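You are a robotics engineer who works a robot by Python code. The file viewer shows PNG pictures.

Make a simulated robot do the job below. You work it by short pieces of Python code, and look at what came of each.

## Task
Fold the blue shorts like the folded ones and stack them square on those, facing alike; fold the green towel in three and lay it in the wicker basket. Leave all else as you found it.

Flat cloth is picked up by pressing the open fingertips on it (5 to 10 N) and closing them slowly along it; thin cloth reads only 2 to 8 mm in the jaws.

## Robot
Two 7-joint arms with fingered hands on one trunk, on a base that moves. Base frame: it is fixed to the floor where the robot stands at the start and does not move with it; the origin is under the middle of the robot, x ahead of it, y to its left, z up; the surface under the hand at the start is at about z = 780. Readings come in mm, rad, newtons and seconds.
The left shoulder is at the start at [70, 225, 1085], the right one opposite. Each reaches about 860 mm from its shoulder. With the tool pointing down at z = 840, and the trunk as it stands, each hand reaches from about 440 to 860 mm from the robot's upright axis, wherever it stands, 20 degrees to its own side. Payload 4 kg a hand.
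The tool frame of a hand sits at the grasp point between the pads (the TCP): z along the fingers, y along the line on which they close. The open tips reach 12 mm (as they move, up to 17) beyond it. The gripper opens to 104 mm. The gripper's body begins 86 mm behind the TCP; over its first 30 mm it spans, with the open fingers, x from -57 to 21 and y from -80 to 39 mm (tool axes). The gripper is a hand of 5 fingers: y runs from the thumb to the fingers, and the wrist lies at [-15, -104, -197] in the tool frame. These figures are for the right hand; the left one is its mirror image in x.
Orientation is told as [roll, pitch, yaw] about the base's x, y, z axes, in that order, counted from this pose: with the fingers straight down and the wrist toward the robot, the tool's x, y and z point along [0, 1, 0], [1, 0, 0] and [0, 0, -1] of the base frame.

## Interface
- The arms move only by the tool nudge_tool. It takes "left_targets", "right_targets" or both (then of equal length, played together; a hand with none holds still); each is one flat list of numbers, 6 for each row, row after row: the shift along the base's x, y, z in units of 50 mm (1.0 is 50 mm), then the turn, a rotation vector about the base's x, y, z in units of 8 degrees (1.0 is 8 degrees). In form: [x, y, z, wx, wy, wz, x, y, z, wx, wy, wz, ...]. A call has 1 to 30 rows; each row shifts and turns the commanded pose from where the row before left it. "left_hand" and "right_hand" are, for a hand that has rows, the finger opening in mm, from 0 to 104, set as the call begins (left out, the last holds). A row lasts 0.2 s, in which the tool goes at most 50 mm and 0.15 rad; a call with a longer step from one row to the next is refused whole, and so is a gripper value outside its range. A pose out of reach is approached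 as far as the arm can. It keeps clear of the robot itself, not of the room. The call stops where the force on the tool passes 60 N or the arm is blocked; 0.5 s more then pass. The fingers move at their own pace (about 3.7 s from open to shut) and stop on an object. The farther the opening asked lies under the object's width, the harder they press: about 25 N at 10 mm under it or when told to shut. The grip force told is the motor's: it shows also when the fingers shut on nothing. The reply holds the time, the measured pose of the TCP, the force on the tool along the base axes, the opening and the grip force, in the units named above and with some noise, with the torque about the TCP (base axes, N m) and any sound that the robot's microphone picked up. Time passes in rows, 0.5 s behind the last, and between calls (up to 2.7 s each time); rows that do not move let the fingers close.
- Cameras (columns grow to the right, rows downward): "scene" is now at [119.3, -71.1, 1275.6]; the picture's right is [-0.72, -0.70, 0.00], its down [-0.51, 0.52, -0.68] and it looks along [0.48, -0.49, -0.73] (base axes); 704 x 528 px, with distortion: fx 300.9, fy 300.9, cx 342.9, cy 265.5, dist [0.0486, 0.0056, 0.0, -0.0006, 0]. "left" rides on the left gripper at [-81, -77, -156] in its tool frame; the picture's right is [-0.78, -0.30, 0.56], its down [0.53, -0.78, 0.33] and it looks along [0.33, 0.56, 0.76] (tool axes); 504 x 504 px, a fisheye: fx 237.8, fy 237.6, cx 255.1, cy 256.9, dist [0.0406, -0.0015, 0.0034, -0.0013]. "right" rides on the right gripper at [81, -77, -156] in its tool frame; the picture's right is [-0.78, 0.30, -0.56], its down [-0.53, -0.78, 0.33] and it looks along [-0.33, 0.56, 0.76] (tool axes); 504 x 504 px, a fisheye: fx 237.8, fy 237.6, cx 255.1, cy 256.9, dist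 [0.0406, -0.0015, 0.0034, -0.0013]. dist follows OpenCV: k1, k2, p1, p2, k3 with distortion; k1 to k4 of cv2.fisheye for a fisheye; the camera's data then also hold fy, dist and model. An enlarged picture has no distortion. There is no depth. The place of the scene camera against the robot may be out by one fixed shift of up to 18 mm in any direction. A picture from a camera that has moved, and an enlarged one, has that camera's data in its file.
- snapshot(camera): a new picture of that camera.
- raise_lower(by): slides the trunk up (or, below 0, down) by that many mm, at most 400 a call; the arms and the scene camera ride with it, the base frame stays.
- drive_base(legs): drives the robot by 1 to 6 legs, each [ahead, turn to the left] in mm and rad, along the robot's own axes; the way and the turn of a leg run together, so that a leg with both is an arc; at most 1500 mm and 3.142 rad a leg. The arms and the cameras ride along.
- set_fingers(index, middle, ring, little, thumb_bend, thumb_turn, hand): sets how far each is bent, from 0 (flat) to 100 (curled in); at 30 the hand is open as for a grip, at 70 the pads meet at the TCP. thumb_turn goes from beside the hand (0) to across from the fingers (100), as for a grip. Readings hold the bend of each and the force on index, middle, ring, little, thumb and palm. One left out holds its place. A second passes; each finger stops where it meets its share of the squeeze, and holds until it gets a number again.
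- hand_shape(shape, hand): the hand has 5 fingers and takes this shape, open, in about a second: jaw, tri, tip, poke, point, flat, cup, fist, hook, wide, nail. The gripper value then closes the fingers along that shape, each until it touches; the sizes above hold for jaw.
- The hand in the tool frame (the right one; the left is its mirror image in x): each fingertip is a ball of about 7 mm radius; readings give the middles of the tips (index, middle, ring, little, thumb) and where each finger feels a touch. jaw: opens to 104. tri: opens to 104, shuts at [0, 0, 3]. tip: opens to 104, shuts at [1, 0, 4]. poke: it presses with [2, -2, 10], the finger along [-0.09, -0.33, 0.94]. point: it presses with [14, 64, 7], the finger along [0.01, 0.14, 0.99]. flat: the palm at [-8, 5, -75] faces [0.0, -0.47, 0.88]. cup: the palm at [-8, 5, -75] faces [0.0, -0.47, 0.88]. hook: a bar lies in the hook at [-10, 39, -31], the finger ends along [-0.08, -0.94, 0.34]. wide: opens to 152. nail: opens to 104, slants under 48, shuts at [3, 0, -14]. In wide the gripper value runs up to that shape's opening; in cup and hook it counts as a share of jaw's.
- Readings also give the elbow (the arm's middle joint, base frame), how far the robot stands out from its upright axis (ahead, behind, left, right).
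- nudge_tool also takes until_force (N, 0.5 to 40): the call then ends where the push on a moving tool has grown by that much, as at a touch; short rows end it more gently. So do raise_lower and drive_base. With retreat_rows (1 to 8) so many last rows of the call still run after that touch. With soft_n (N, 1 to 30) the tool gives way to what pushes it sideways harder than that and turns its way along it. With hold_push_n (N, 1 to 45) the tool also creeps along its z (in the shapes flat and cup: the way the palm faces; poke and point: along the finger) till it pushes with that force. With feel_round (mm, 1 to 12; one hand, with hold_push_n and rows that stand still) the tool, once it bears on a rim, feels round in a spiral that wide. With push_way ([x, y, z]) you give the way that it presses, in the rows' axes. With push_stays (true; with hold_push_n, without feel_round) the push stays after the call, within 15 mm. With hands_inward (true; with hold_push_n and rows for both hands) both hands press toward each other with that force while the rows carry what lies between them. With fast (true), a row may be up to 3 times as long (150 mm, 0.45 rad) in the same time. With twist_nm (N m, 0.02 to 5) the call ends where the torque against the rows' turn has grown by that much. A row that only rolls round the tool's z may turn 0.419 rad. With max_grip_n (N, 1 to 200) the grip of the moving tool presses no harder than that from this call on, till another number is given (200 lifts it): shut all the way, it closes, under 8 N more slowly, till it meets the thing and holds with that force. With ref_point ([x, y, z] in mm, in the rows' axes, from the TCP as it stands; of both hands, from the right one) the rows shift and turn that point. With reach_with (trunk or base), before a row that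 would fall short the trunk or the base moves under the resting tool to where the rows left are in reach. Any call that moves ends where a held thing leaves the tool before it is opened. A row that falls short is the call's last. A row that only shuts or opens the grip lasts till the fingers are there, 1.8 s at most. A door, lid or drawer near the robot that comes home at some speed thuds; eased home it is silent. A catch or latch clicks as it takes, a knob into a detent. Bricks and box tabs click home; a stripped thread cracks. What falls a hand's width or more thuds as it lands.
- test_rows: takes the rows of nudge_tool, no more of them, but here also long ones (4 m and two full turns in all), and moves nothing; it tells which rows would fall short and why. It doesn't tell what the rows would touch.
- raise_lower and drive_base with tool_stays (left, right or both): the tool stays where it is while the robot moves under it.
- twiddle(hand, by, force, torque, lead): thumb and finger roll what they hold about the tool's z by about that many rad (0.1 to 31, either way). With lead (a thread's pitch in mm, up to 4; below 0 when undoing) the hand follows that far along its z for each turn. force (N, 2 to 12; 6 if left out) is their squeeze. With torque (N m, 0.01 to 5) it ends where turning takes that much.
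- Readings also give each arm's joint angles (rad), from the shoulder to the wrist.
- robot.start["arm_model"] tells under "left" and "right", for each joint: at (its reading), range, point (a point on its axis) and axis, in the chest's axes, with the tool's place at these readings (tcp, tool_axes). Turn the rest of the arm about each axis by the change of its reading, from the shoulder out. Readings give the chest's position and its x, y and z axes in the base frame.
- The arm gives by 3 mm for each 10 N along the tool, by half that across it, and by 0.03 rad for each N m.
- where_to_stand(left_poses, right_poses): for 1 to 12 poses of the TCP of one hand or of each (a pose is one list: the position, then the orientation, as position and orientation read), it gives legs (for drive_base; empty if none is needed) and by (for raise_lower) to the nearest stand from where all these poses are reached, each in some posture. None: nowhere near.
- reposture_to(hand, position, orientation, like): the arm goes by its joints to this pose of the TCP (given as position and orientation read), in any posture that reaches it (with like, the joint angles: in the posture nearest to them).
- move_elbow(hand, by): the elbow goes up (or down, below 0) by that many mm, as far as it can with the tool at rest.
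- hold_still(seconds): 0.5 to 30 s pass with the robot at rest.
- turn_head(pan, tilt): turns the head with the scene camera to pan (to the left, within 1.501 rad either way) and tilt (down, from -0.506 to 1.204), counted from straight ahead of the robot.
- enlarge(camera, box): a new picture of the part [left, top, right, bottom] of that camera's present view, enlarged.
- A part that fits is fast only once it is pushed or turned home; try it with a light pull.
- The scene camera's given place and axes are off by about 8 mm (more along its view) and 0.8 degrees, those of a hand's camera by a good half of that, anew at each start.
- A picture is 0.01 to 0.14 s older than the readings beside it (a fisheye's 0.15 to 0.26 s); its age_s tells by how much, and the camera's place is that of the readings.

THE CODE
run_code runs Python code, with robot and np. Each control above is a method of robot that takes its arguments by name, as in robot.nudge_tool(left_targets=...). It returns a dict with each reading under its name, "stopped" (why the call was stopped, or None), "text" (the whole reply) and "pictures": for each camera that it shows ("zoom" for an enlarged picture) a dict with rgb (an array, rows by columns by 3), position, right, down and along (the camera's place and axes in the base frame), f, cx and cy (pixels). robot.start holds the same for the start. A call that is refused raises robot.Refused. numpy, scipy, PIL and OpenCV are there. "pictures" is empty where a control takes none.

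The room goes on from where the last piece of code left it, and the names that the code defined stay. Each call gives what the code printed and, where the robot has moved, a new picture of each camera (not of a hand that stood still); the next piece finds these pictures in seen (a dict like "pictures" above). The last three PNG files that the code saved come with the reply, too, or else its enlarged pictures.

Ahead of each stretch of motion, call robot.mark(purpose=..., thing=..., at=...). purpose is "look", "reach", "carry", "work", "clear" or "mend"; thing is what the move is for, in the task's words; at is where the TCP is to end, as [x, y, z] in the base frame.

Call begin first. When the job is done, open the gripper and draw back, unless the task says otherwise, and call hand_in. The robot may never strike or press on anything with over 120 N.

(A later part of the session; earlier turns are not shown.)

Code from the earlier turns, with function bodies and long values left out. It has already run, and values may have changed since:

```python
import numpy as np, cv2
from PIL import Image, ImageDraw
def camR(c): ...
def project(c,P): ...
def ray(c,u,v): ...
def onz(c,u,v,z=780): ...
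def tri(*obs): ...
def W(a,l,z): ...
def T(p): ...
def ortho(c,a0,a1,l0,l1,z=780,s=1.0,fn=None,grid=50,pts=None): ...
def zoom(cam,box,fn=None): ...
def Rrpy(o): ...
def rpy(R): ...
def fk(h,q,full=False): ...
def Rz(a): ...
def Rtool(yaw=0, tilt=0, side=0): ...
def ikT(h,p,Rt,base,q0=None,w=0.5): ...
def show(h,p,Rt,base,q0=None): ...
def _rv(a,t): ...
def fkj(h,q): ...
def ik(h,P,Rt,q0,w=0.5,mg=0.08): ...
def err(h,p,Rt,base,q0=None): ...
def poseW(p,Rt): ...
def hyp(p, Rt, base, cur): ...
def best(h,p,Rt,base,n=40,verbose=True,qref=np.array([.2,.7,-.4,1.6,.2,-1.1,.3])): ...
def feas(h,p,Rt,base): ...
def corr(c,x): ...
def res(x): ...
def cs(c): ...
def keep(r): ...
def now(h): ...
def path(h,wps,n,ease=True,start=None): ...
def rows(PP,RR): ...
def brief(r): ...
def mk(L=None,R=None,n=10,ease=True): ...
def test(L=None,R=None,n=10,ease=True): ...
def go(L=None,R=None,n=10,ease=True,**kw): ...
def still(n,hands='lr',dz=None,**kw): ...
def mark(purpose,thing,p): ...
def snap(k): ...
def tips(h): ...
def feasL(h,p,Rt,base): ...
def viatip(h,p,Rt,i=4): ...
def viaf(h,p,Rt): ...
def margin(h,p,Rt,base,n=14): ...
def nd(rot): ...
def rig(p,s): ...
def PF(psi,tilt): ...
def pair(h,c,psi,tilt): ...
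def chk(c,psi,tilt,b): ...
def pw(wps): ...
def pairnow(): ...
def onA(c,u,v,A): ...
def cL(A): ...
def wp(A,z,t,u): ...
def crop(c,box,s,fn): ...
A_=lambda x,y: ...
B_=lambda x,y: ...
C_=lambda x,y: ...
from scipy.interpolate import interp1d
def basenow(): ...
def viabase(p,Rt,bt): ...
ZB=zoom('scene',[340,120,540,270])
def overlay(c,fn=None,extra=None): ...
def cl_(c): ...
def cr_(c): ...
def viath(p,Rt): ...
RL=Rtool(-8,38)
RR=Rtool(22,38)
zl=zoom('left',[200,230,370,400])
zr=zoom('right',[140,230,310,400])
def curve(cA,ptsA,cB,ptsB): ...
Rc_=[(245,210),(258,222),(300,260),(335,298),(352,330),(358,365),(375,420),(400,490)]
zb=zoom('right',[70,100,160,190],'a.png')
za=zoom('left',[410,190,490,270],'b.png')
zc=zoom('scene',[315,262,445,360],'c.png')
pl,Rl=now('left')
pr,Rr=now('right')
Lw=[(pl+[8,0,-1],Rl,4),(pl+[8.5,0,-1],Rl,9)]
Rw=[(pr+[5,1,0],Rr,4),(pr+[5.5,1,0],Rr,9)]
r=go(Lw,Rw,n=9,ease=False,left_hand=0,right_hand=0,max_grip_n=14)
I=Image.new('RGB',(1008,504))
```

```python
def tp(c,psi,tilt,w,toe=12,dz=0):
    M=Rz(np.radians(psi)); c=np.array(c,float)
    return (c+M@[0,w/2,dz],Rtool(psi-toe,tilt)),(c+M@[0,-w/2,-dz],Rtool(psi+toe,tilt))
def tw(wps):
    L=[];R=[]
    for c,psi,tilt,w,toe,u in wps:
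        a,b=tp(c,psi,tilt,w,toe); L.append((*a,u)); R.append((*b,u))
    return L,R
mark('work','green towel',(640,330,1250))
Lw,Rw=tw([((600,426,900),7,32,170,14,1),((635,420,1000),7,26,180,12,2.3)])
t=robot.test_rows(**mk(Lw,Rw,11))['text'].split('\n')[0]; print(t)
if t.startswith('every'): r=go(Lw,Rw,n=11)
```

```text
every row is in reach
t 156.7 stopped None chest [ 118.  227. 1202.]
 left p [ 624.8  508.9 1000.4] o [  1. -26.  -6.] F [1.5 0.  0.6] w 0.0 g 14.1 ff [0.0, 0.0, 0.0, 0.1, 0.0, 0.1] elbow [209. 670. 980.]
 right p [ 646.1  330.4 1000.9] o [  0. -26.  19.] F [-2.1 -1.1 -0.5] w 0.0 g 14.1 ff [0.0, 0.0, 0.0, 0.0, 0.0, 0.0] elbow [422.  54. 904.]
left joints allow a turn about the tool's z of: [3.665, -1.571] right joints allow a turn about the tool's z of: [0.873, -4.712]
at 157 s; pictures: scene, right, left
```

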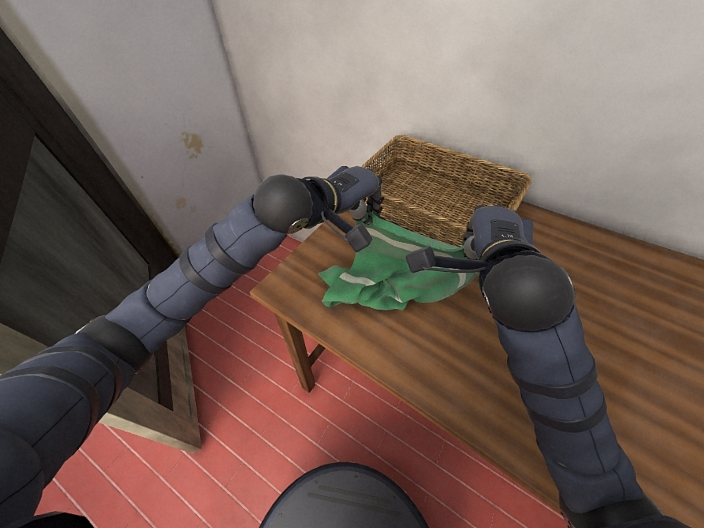

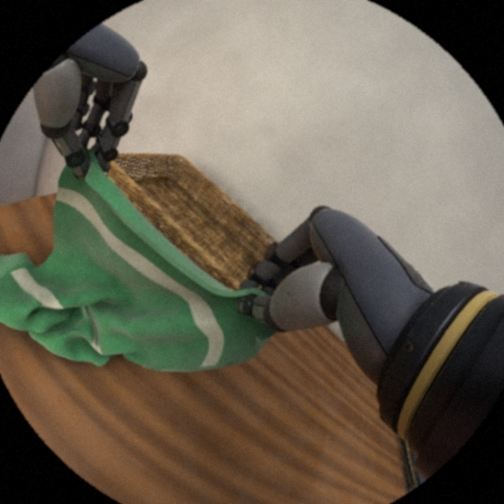

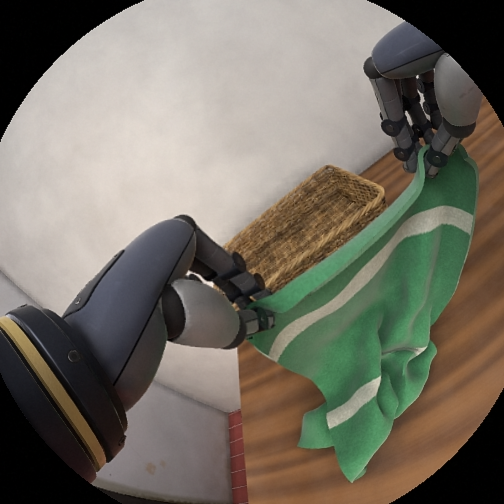

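```python
Lw,Rw=tw([((660,415,1150),9,34,184,10,1),((700,400,1275),12,42,186,9,2)])
t=robot.test_rows(**mk(Lw,Rw,12))['text'].split('\n')[0]; print(t)
if t.startswith('every'): r=go(Lw,Rw,n=12)
```

```text
every row is in reach
t 160.0 stopped None chest [ 118.  227. 1203.]
 left p [ 680.5  490.8 1274.9] o [ -0. -42.   3.] F [ 1.6 -0.1 -0.6] w 0.0 g 14.1 ff [0.0, 0.1, 0.1, 0.0, 0.1, 0.0] elbow [ 337.  654. 1121.]
 right p [ 719.5  308.8 1273.9] o [  0. -41.  21.] F [-1.1  0.7 -0.3] w 0.0 g 14.4 ff [0.0, 0.0, 0.1, 0.1, 0.1, 0.0] elbow [ 568.  125. 1059.]
left joints allow a turn about the tool's z of: [3.491, -1.222] right joints allow a turn about the tool's z of: [1.222, -4.014]
at 160 s; pictures: scene, right, left
```

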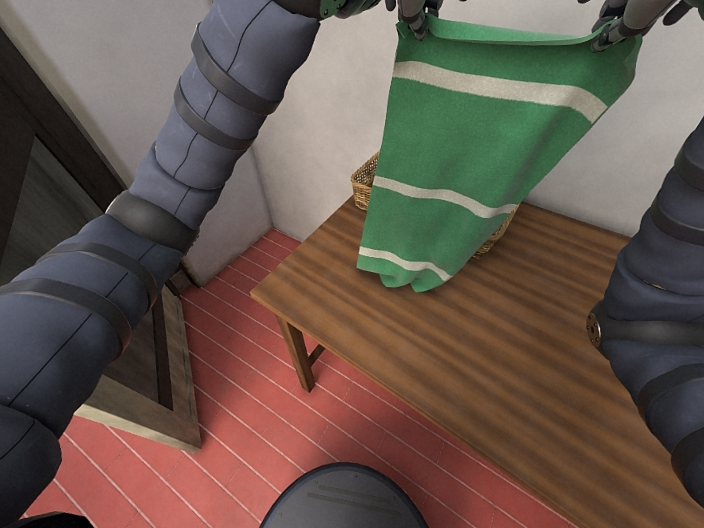

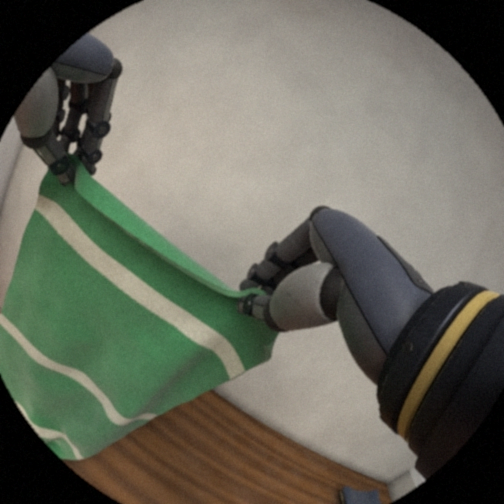

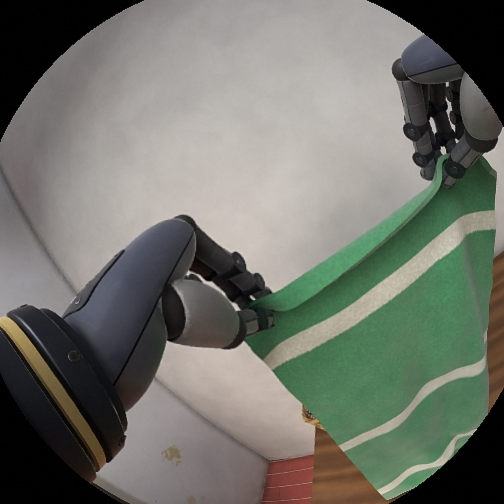

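```python
ss,sl,sr=cs(snap('scene')),cl_(snap('left')),cr_(snap('right'))
for nm,ob in dict(s1L=((ss,393,70),(sl,274,362),(sr,38,207)),s2L=((ss,374,181),(sl,341,447)),s3L=((ss,359,251),(sl,382,492)),s1R=((ss,600,113),(sr,236,374)),s2R=((ss,520,207),(sr,160,415)),s3R=((ss,448,279),(sr,80,457))).items():
    p,e=tri(*ob); print(nm,T(p).round(),e)
zs=zoom('scene',[340,190,520,325],'a.png'); zl=zoom('left',[340,340,504,504],'b.png'); zr=zoom('right',[0,330,170,500],'c.png')
```

```text
s1L [ 681.  523. 1212.] [2.9, 3.2, 0.7]
s2L [ 665.  533. 1038.] [1.1, 1.1]
s3L [632. 535. 869.] [1.2, 1.2]
s1R [ 723.  273. 1199.] [0.9, 0.9]
s2R [ 760.  293. 1023.] [2.2, 2.2]
s3R [688. 347. 849.] [3.7, 3.7]
at 162 s; pictures: a.png, b.png, c.png
```

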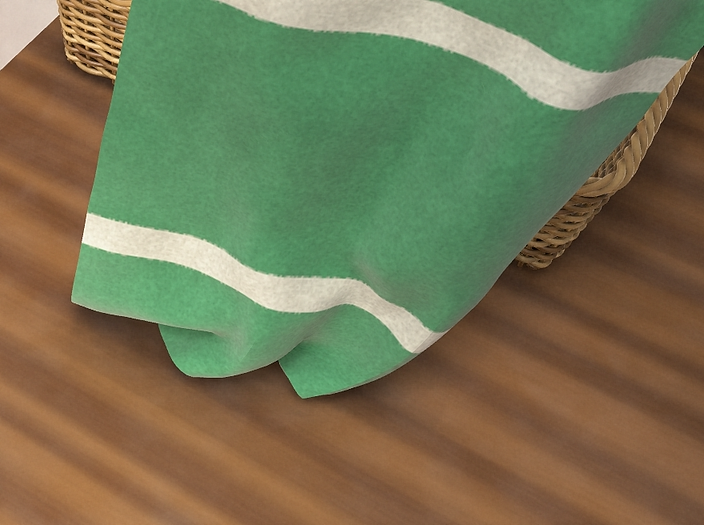

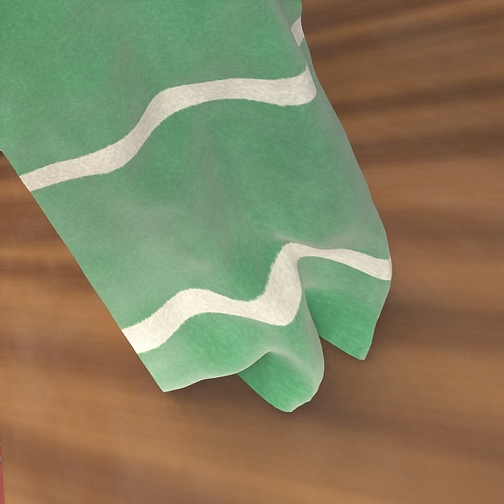

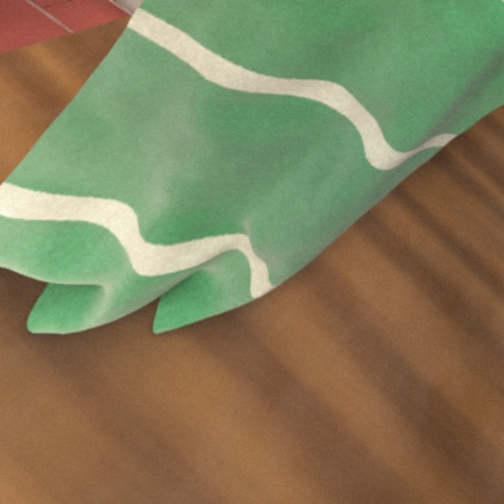

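```python
for nm,ob in dict(cL=((cs(zs),72,302),(cl_(zl),164,391)),cR=((cs(zs),303,398),(cl_(zl),364,359),(cr_(zr),157,333)),pleat=((cs(zs),195,377),(cl_(zl),290,411),(cr_(zr),33,331)),crest=((cs(zs),225,333),(cl_(zl),268,352),(cr_(zr),105,288)),s3R=((cs(zs),430,342),(cl_(zl),388,270),(cr_(zr),262,292))).items():
    p,e=tri(*ob); print(nm,T(p).round(),e)
Bc=cs(ZB); Image.fromarray(ZB['rgb']).save('a.png')
ortho(Bc,780,1160,240,760,z=868,s=1.7,fn='b.png'); ortho(Bc,780,1160,240,760,z=788,s=1.7,fn='c.png')
```

```text
cL [629. 540. 809.] [1.7, 1.7]
cR [660. 394. 789.] [1.7, 2.8, 3.3]
pleat [633. 457. 794.] [5.7, 3.3, 4.8]
crest [653. 448. 819.] [1.8, 4.0, 2.5]
s3R [681. 345. 861.] [4.2, 2.8, 3.6]
at 162 s; pictures: a.png, b.png, c.png
```

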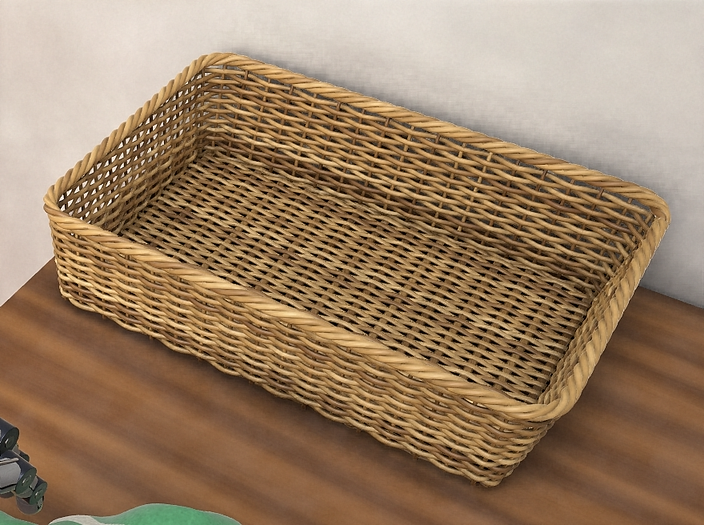

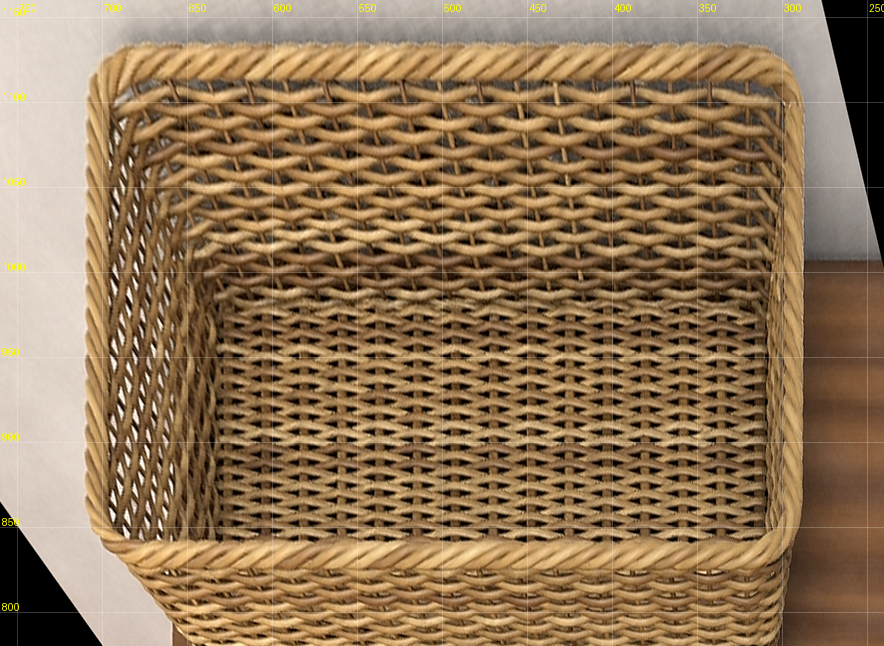

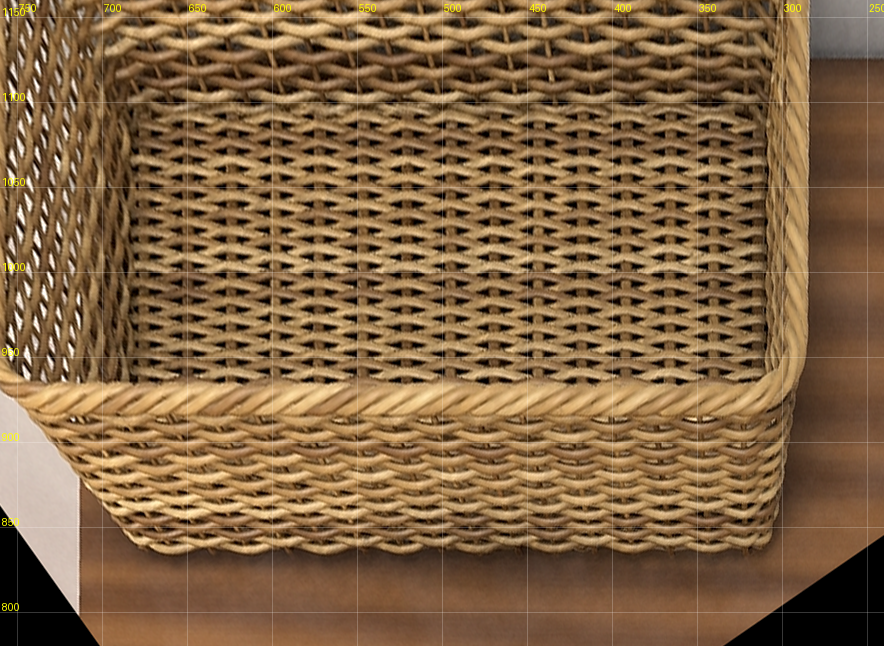

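```python
Lw,Rw=tw([((695,398,1315),20,44,187,9,1)])
t=robot.test_rows(**mk(Lw,Rw,5))['text'].split('\n')[0]; print(t)
if t.startswith('every'):
    r=go(Lw,Rw,n=5)
    r=keep(robot.drive_base(legs=[[0,float(np.radians(-31))]])); brief(r); print(basenow())
zs=zoom('scene',[320,130,560,310],'a.png'); zl=zoom('left',[300,300,504,504],'b.png'); zr=zoom('right',[0,290,210,500],'c.png')
```

```text
every row is in reach
t 163.0 stopped None chest [ 118.  226. 1201.]
 left p [ 662.8  485.8 1314.8] o [ -0. -44.  11.] F [ 1.8 -1.6  1.2] w 0.0 g 13.6 ff [0.0, 0.1, 0.0, 0.0, 0.0, 0.0] elbow [ 347.  653. 1164.]
 right p [ 727.3  309.8 1315.6] o [  0. -44.  29.] F [-2.3  1.   1. ] w 0.0 g 14.3 ff [0.0, 0.1, 0.0, 0.1, 0.0, 0.0] elbow [ 579.  126. 1083.]
left joints allow a turn about the tool's z of: [3.665, -0.873] right joints allow a turn about the tool's z of: [1.222, -3.84]
t 166.0 stopped None chest [ 118.  227. 1201.]
 left p [ 718.8  166.4 1314.9] o [ -0. -44. -20.] F [ 1.5 -2.3  2.1] w 0.0 g 13.9 ff [0.1, 0.0, 0.0, 0.0, 0.0, 0.0] elbow [ 535.  472. 1164.]
 right p [ 682.7  -17.1 1315.4] o [  0. -44.  -2.] F [1.4 1.7 1.4] w 0.0 g 14.6 ff [0.1, 0.1, 0.1, 0.0, 0.0, 0.0] elbow [ 460.  -99. 1082.]

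(np.float64(117.77219501426093), np.float64(226.73819722649932), np.float64(-5.262032360957055), np.float64(1201.1))
at 169 s; pictures: scene, right, left, a.png, b.png, c.png
```

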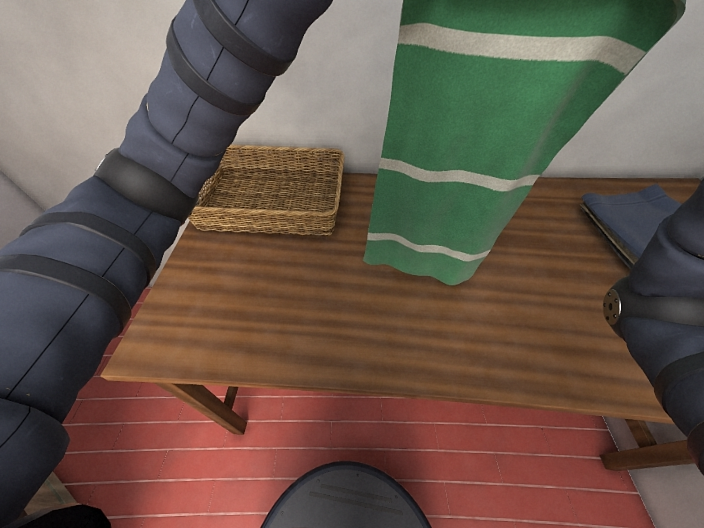

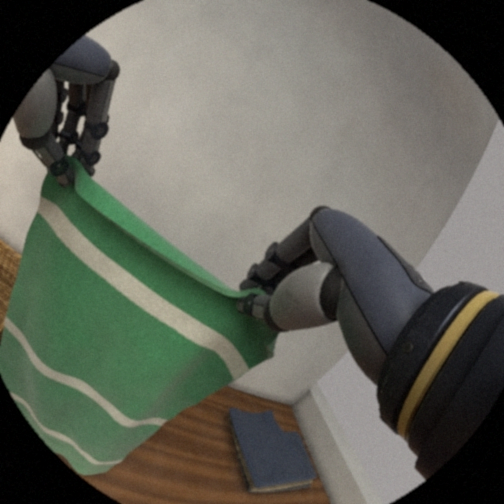

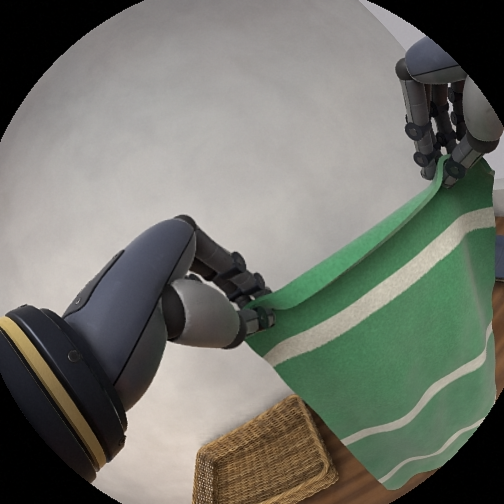

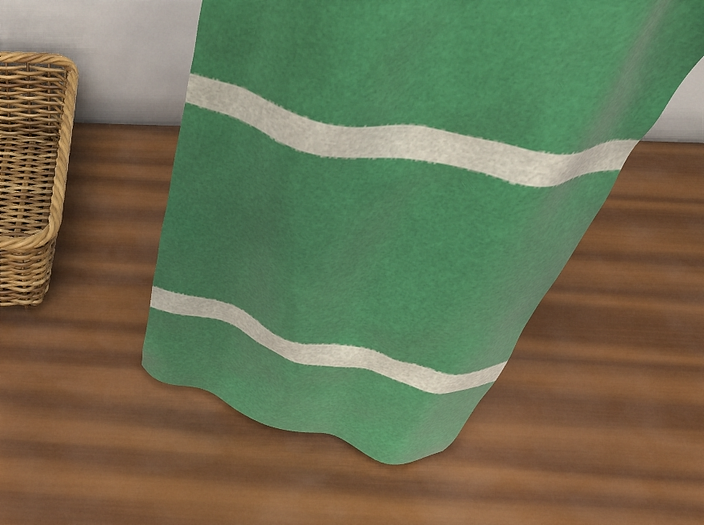

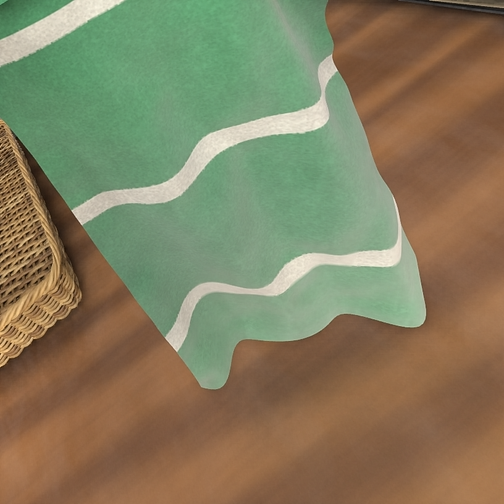

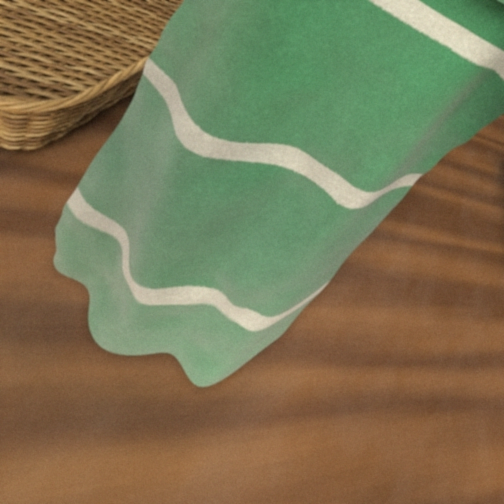

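```python
for nm,ob in dict(cL=((cs(zs),143,365),(cl_(zl),200,385)),s3L=((cs(zs),151,297),(cl_(zl),172,345),(cr_(zr),73,198)),s3R=((cs(zs),505,370),(cr_(zr),325,286)),s2L=((cs(zs),187,87),(cl_(zl),77,217),(cr_(zr),146,67)),s2R=((cs(zs),632,153),(cr_(zr),418,178),(cl_(zl),335,62)),botR=((cs(zs),400,464),(cl_(zl),418,327),(cr_(zr),203,386))).items():
    p,e=tri(*ob); print(nm,T(p).round(),e)
print(now('left')[0],now('right')[0])
```

```text
cL [705. 215. 865.] [0.4, 0.4]
s3L [726. 209. 916.] [4.2, 14.5, 15.3]
s3R [706. -44. 880.] [6.1, 6.1]
s2L [ 734.  201. 1082.] [1.9, 7.7, 7.3]
s2R [ 709.  -51. 1069.] [2.5, 5.4, 3.2]
botR [678.  15. 794.] [8.1, 7.4, 4.8]
[ 718.76  166.37 1314.9 ] [ 682.69  -17.06 1315.4 ]
at 169 s; pictures: none, as the robot has not moved
```

```python
zs=zoom('scene',[320,130,560,310],'a.png'); zl=zoom('left',[300,300,504,504],'b.png'); zr=zoom('right',[0,290,210,500],'c.png')
```

```text
at 173 s; pictures: a.png, b.png, c.png
```

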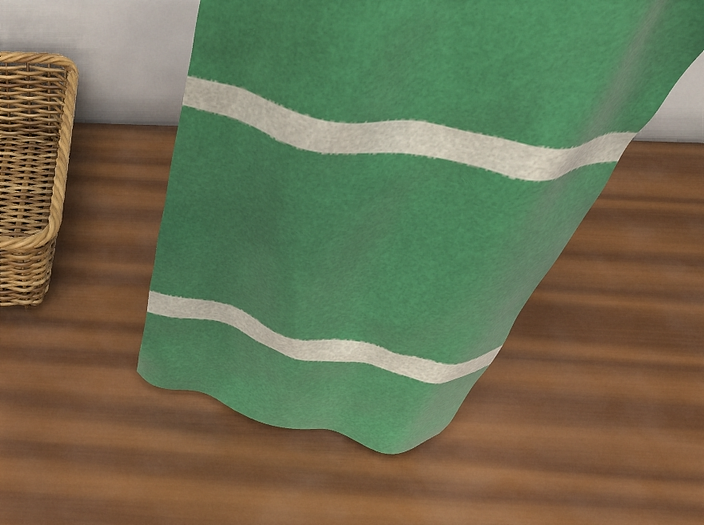

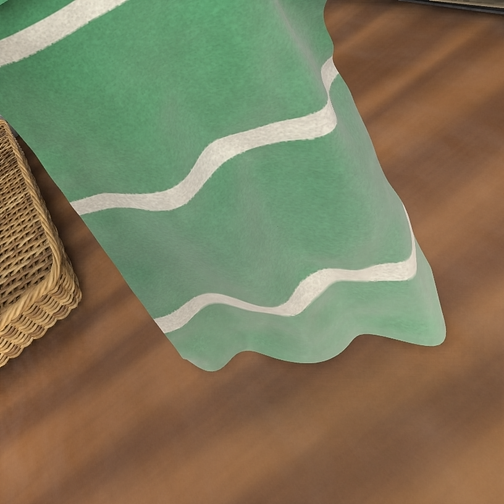

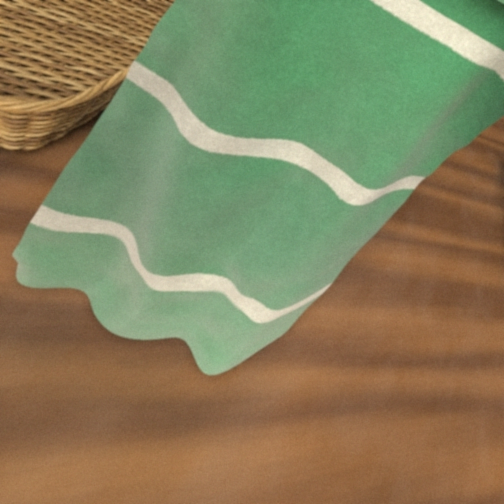

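```python
def tp(c,psi,tilt,w,toe=12,lean=0):
    M=Rz(np.radians(psi)); c=np.array(c,float)
    return (c+M@[0,w/2,0],Rtool(psi-toe,tilt,-lean)),(c+M@[0,-w/2,0],Rtool(psi+toe,tilt,lean))
def tw(wps):
    L=[];R=[]
    for c,psi,tilt,w,toe,lean,u in wps:
        a,b=tp(c,psi,tilt,w,toe,lean); L.append((*a,u)); R.append((*b,u))
    return L,R
mark('work','green towel',(560,16,945))
Lw,Rw=tw([((915,110,1285),0,46,187,8,0,1)])
t=robot.test_rows(**mk(Lw,Rw,14))['text'].split('\n')[0]; print(t)
if t.startswith('every'):
    r=go(Lw,Rw,n=14)
    Lw,Rw=tw([((898,110,1252),0,45,187,8,0,1.2),((855,110,1236),0,43,187,8,0,2.4),((810,110,1200),0,39,187,8,0,3.7),((735,110,1122),0,28,187,9,2,5.8)])
    t=robot.test_rows(**mk(Lw,Rw,18))['text'].split('\n')[0]; print(t)
    if t.startswith('every'): r=go(Lw,Rw,n=18)
zs=zoom('scene',[300,130,560,325],'a.png')
```

```text
every row is in reach
t 176.4 stopped None chest [ 118.  227. 1202.]
 left p [ 914.9  202.8 1284.8] o [  0. -46.  -8.] F [ 2.2 -0.8  2.5] w 0.0 g 14.0 ff [0.1, 0.1, 0.0, 0.0, 0.1, 0.0] elbow [ 538.  443. 1173.]
 right p [ 914.5   16.6 1285.4] o [  0. -46.   8.] F [-0.2  2.9  0.1] w 0.0 g 14.1 ff [0.0, 0.0, 0.0, 0.1, 0.0, 0.0] elbow [ 479.  -97. 1145.]
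left joints allow a turn about the tool's z of: [1.396, -1.222] right joints allow a turn about the tool's z of: [1.571, -1.047]
every row is in reach
t 181.4 stopped None chest [ 118.  226. 1201.]
 left p [ 735.   203.7 1121.3] o [ -2. -28.  -9.] F [-0.1 -1.1  0.9] w 0.0 g 13.4 ff [0.0, 0.0, 0.1, 0.0, 0.0, 0.0] elbow [ 502.  497. 1061.]
 right p [ 735.3   16.4 1121.5] o [  2. -28.   9.] F [-1.   4.4  1.3] w 0.0 g 14.2 ff [0.0, 0.0, 0.0, 0.0, 0.0, 0.0] elbow [ 389. -172. 1023.]
left joints allow a turn about the tool's z of: [3.84, -0.698] right joints allow a turn about the tool's z of: [1.571, -3.491]
at 183 s; pictures: scene, right, left, a.png
```

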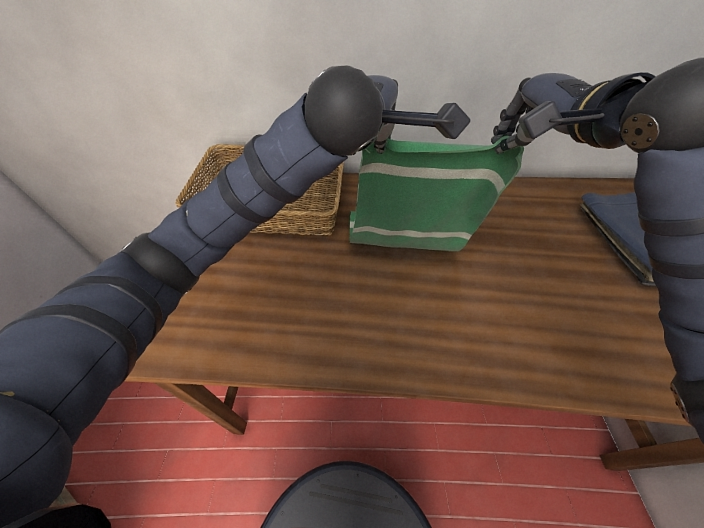

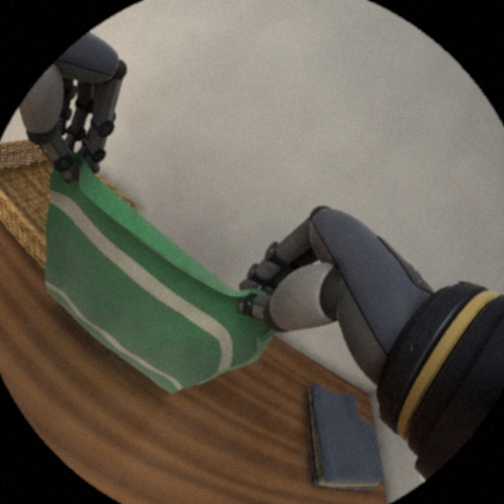

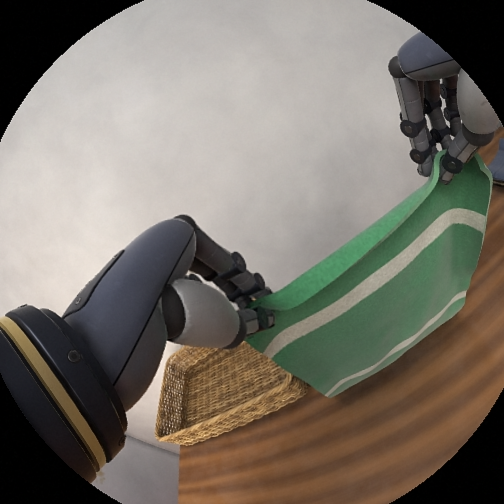

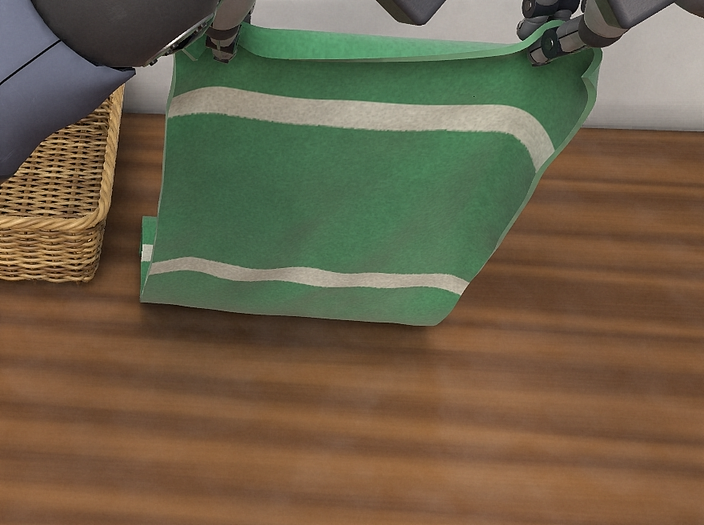

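```python
print([T(onz(cs(zs),*uv,783)).round() for uv in [(143,217),(142,252),(141,302),(437,325)]])
Lw,Rw=tw([((650,110,1030),0,12,187,10,5,1),((585,110,960),0,2,187,10,6,1.8)])
t=robot.test_rows(**mk(Lw,Rw,13))['text'].split('\n')[0]; print(t)
if t.startswith('every'): r=go(Lw,Rw,n=13)
ortho(cs(snap('scene')),480,1020,-120,330,z=784,s=1.8,fn='a.png')
ortho(cl_(snap('left')),480,1020,-120,330,z=784,s=1.8,fn='b.png')
```

```text
[array([942., 262., 783.]), array([887., 260., 783.]), array([817., 257., 783.]), array([803., -29., 783.])]
every row is in reach
t 186.3 stopped None chest [ 117.  226. 1202.]
 left p [584.2 203.4 960.6] o [ -6.  -2. -10.] F [ 0.9 -1.9  0.4] w 0.0 g 14.1 ff [0.0, 0.0, 0.0, 0.0, 0.1, 0.1] elbow [440. 513. 977.]
 right p [584.2  16.3 960.1] o [ 6. -2. 10.] F [-1.   2.8  1.2] w 0.0 g 14.2 ff [0.0, 0.1, 0.0, 0.0, 0.1, 0.0] elbow [ 292. -205.  971.]
left joints allow a turn about the tool's z of: [4.189, -0.349] right joints allow a turn about the tool's z of: [0.698, -3.84]
at 187 s; pictures: scene, right, left, a.png, b.png
```

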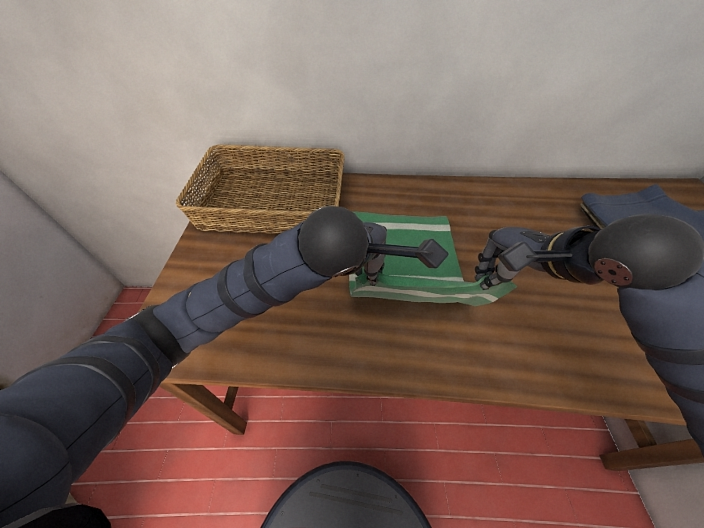

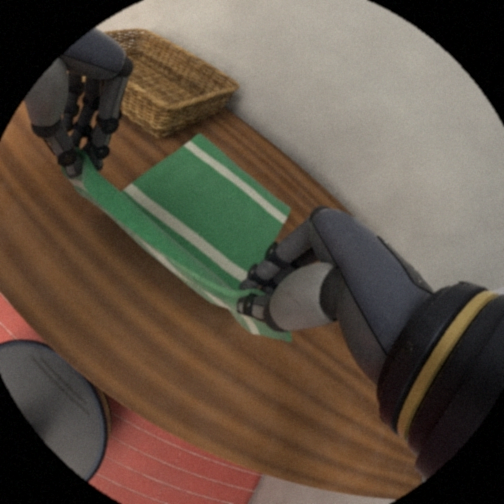

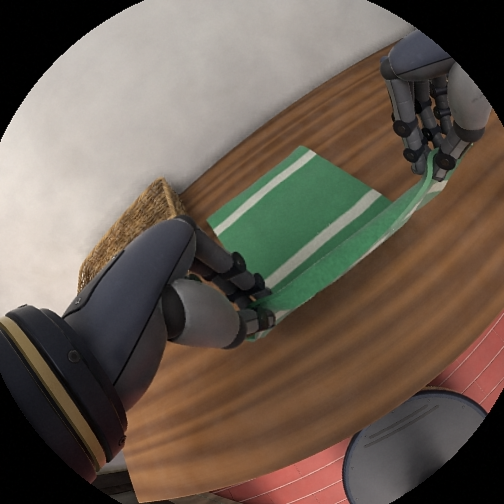

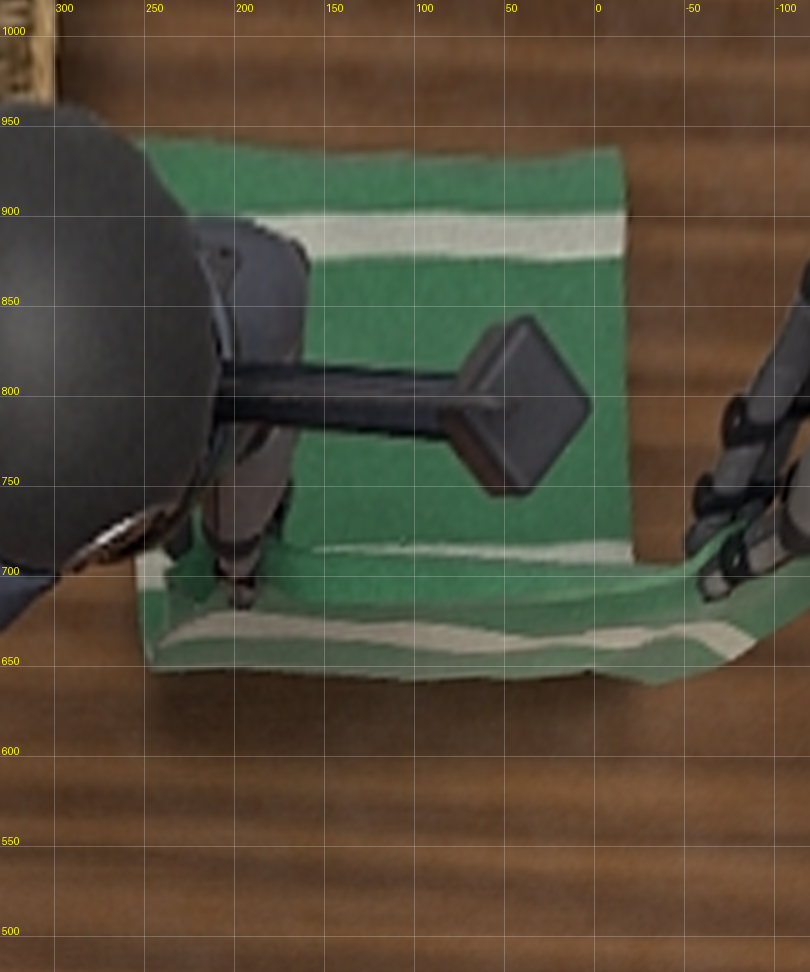

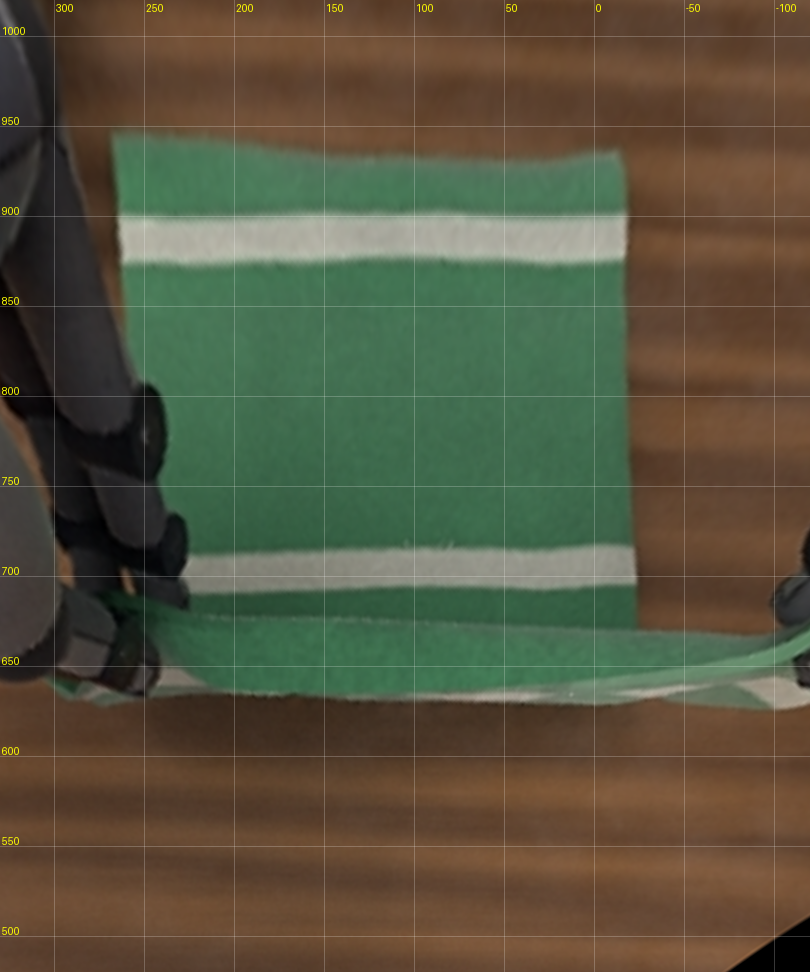

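```python
mark('work','green towel',(748,38,806))
Lw,Rw=tw([((596,118,910),1,0,187,10,7,1),((640,124,902),1.5,-4,187,10,7,1.9),((690,128,882),1.5,-9,187,10,8,2.9),((728,130,842),1.5,-13,187,10,9,3.9),((746,131,810),1.5,-15,187,10,9,4.7)])
t=robot.test_rows(**mk(Lw,Rw,19))['text'].split('\n')[0]; print(t)
if t.startswith('every'): r=go(Lw,Rw,n=19)
ortho(cs(snap('scene')),540,1000,-100,330,z=790,s=2,fn='a.png')
ortho(cl_(snap('left')),540,1000,-100,330,z=790,s=2,fn='b.png')
ortho(cr_(snap('right')),540,1000,-100,330,z=790,s=2,fn='c.png')
```

```text
every row is in reach
t 191.0 stopped None chest [ 118.  227. 1201.]
 left p [743.4 224.2 810. ] o [-9. 15. -8.] F [ 2.7 -3.   1.8] w 0.0 g 13.7 ff [0.0, 0.0, 0.1, 0.0, 0.0, 0.0] elbow [463. 475. 993.]
 right p [749.2  37.6 810.1] o [ 9. 15. 12.] F [-2.8  2.6  1.8] w 0.0 g 14.0 ff [0.1, 0.1, 0.1, 0.0, 0.1, 0.0] elbow [408. -98. 996.]
left joints allow a turn about the tool's z of: [1.222, -1.222] right joints allow a turn about the tool's z of: [1.396, -0.873]
at 191 s; pictures: scene, right, left, a.png, b.png, c.png
```

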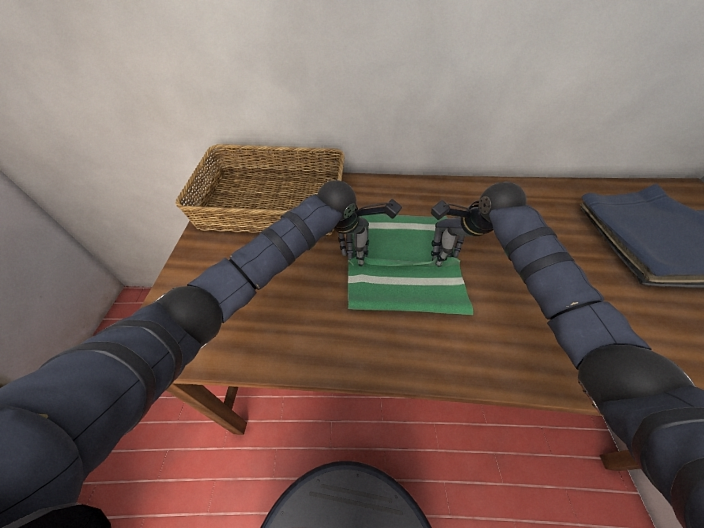

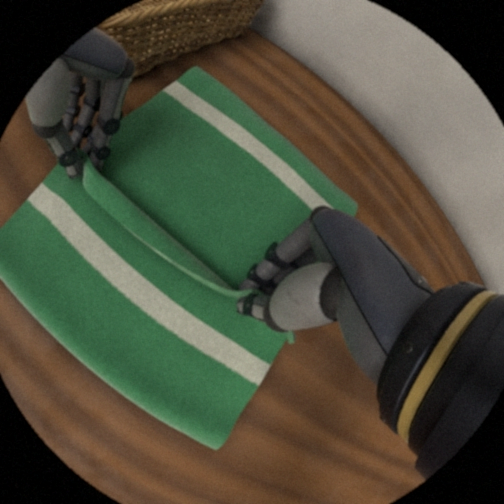

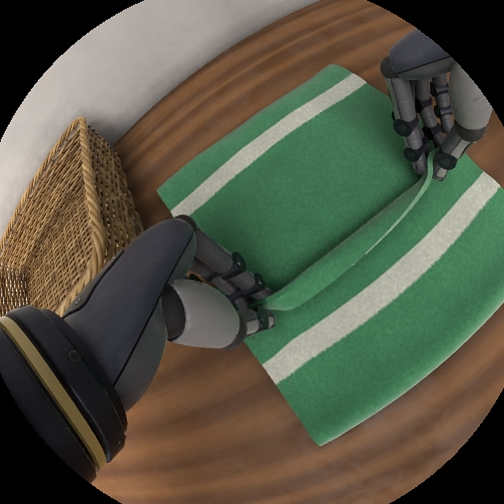

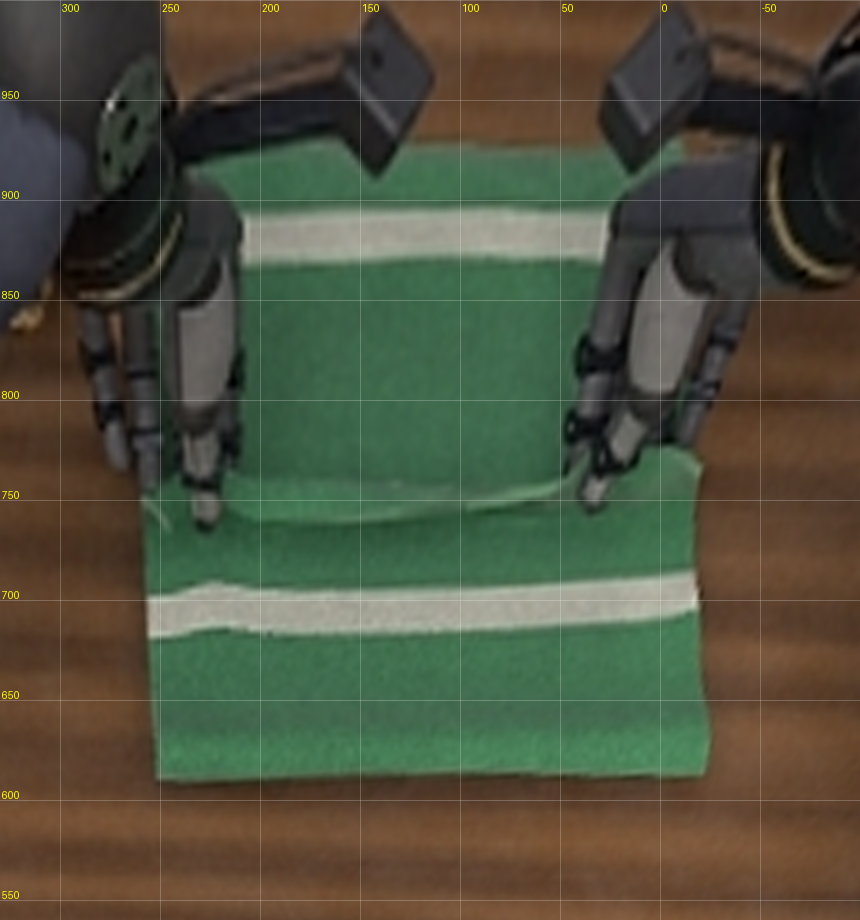

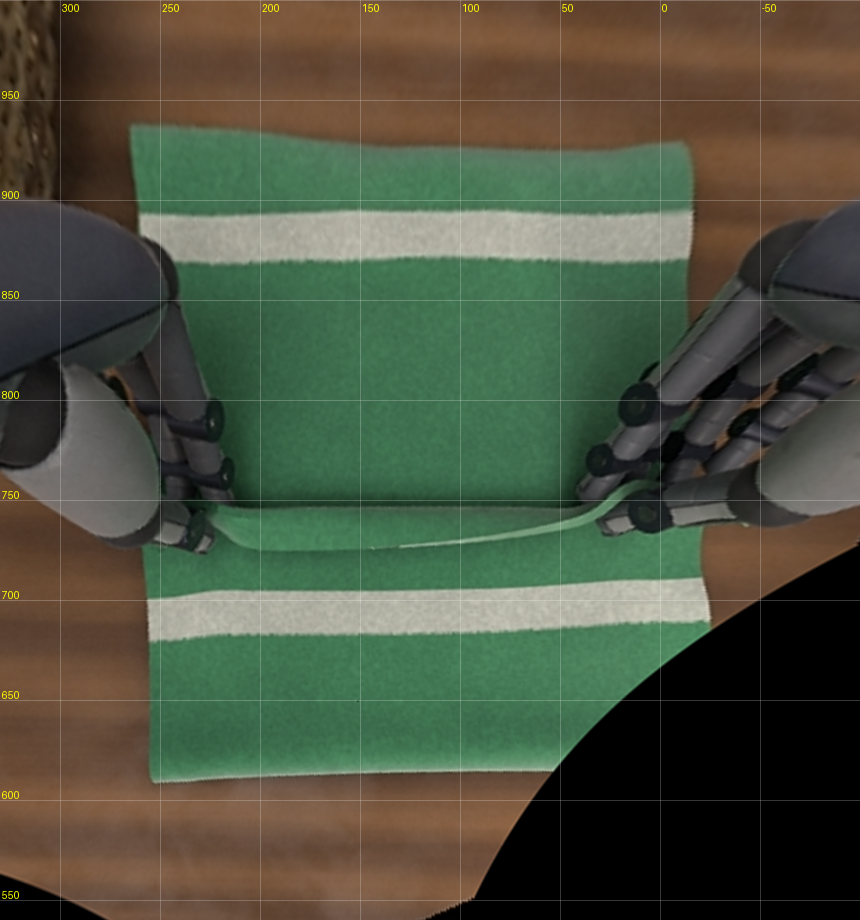

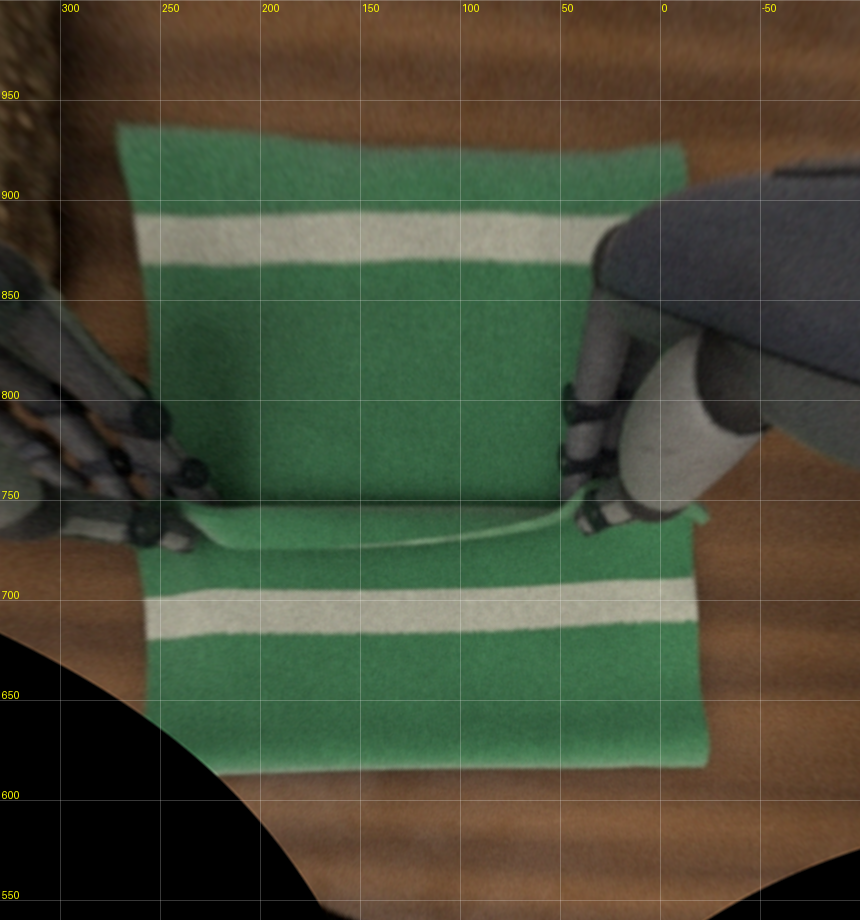

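```python
mark('clear','green towel',(825,38,808))
pl,Rl=now('left'); pr,Rr=now('right')
Lw=[(pl+[1,0,0],Rl,.5),((768,214,808.5),Rtool(-8,8,0),1.5),((822,208,808),Rtool(-8,10,2),2.8)]
Rw=[(pr+[1,0,0],Rr,.5),((773,36,808.5),Rtool(10,8,5),1.5),((826,28,808),Rtool(10,10,6),2.8)]
t=robot.test_rows(**mk(Lw,Rw,14,False))['text'].split('\n')[0]; print(t)
if t.startswith('every'): r=go(Lw,Rw,n=14,ease=False,left_hand=40,right_hand=40)
print(tips('left')[4],tips('right')[4])
zoom('scene',[325,190,505,325],'a.png')
ortho(cl_(snap('left')),540,1000,-100,330,z=788,s=2,fn='b.png')
```

```text
every row is in reach
t 195.1 stopped None chest [ 118.  227. 1201.]
 left p [822.8 208.3 808.4] o [  2. -10.  -8.] F [1.4 0.9 0.9] w 39.3 g 0.1 ff [0.0, 0.0, 0.0, 0.1, 0.1, 0.0] elbow [465. 451. 993.]
 right p [825.8  27.8 808.2] o [  6. -10.  10.] F [-2.   0.3  0. ] w 37.3 g 0.0 ff [0.1, 0.1, 0.1, 0.0, 0.0, 0.0] elbow [395. -97. 981.]
left joints allow a turn about the tool's z of: [1.396, -1.047] right joints allow a turn about the tool's z of: [1.571, -0.873]
[795.52 212.51 801.06] [799.02  23.8  800.  ]
at 195 s; pictures: scene, right, left, a.png, b.png
```

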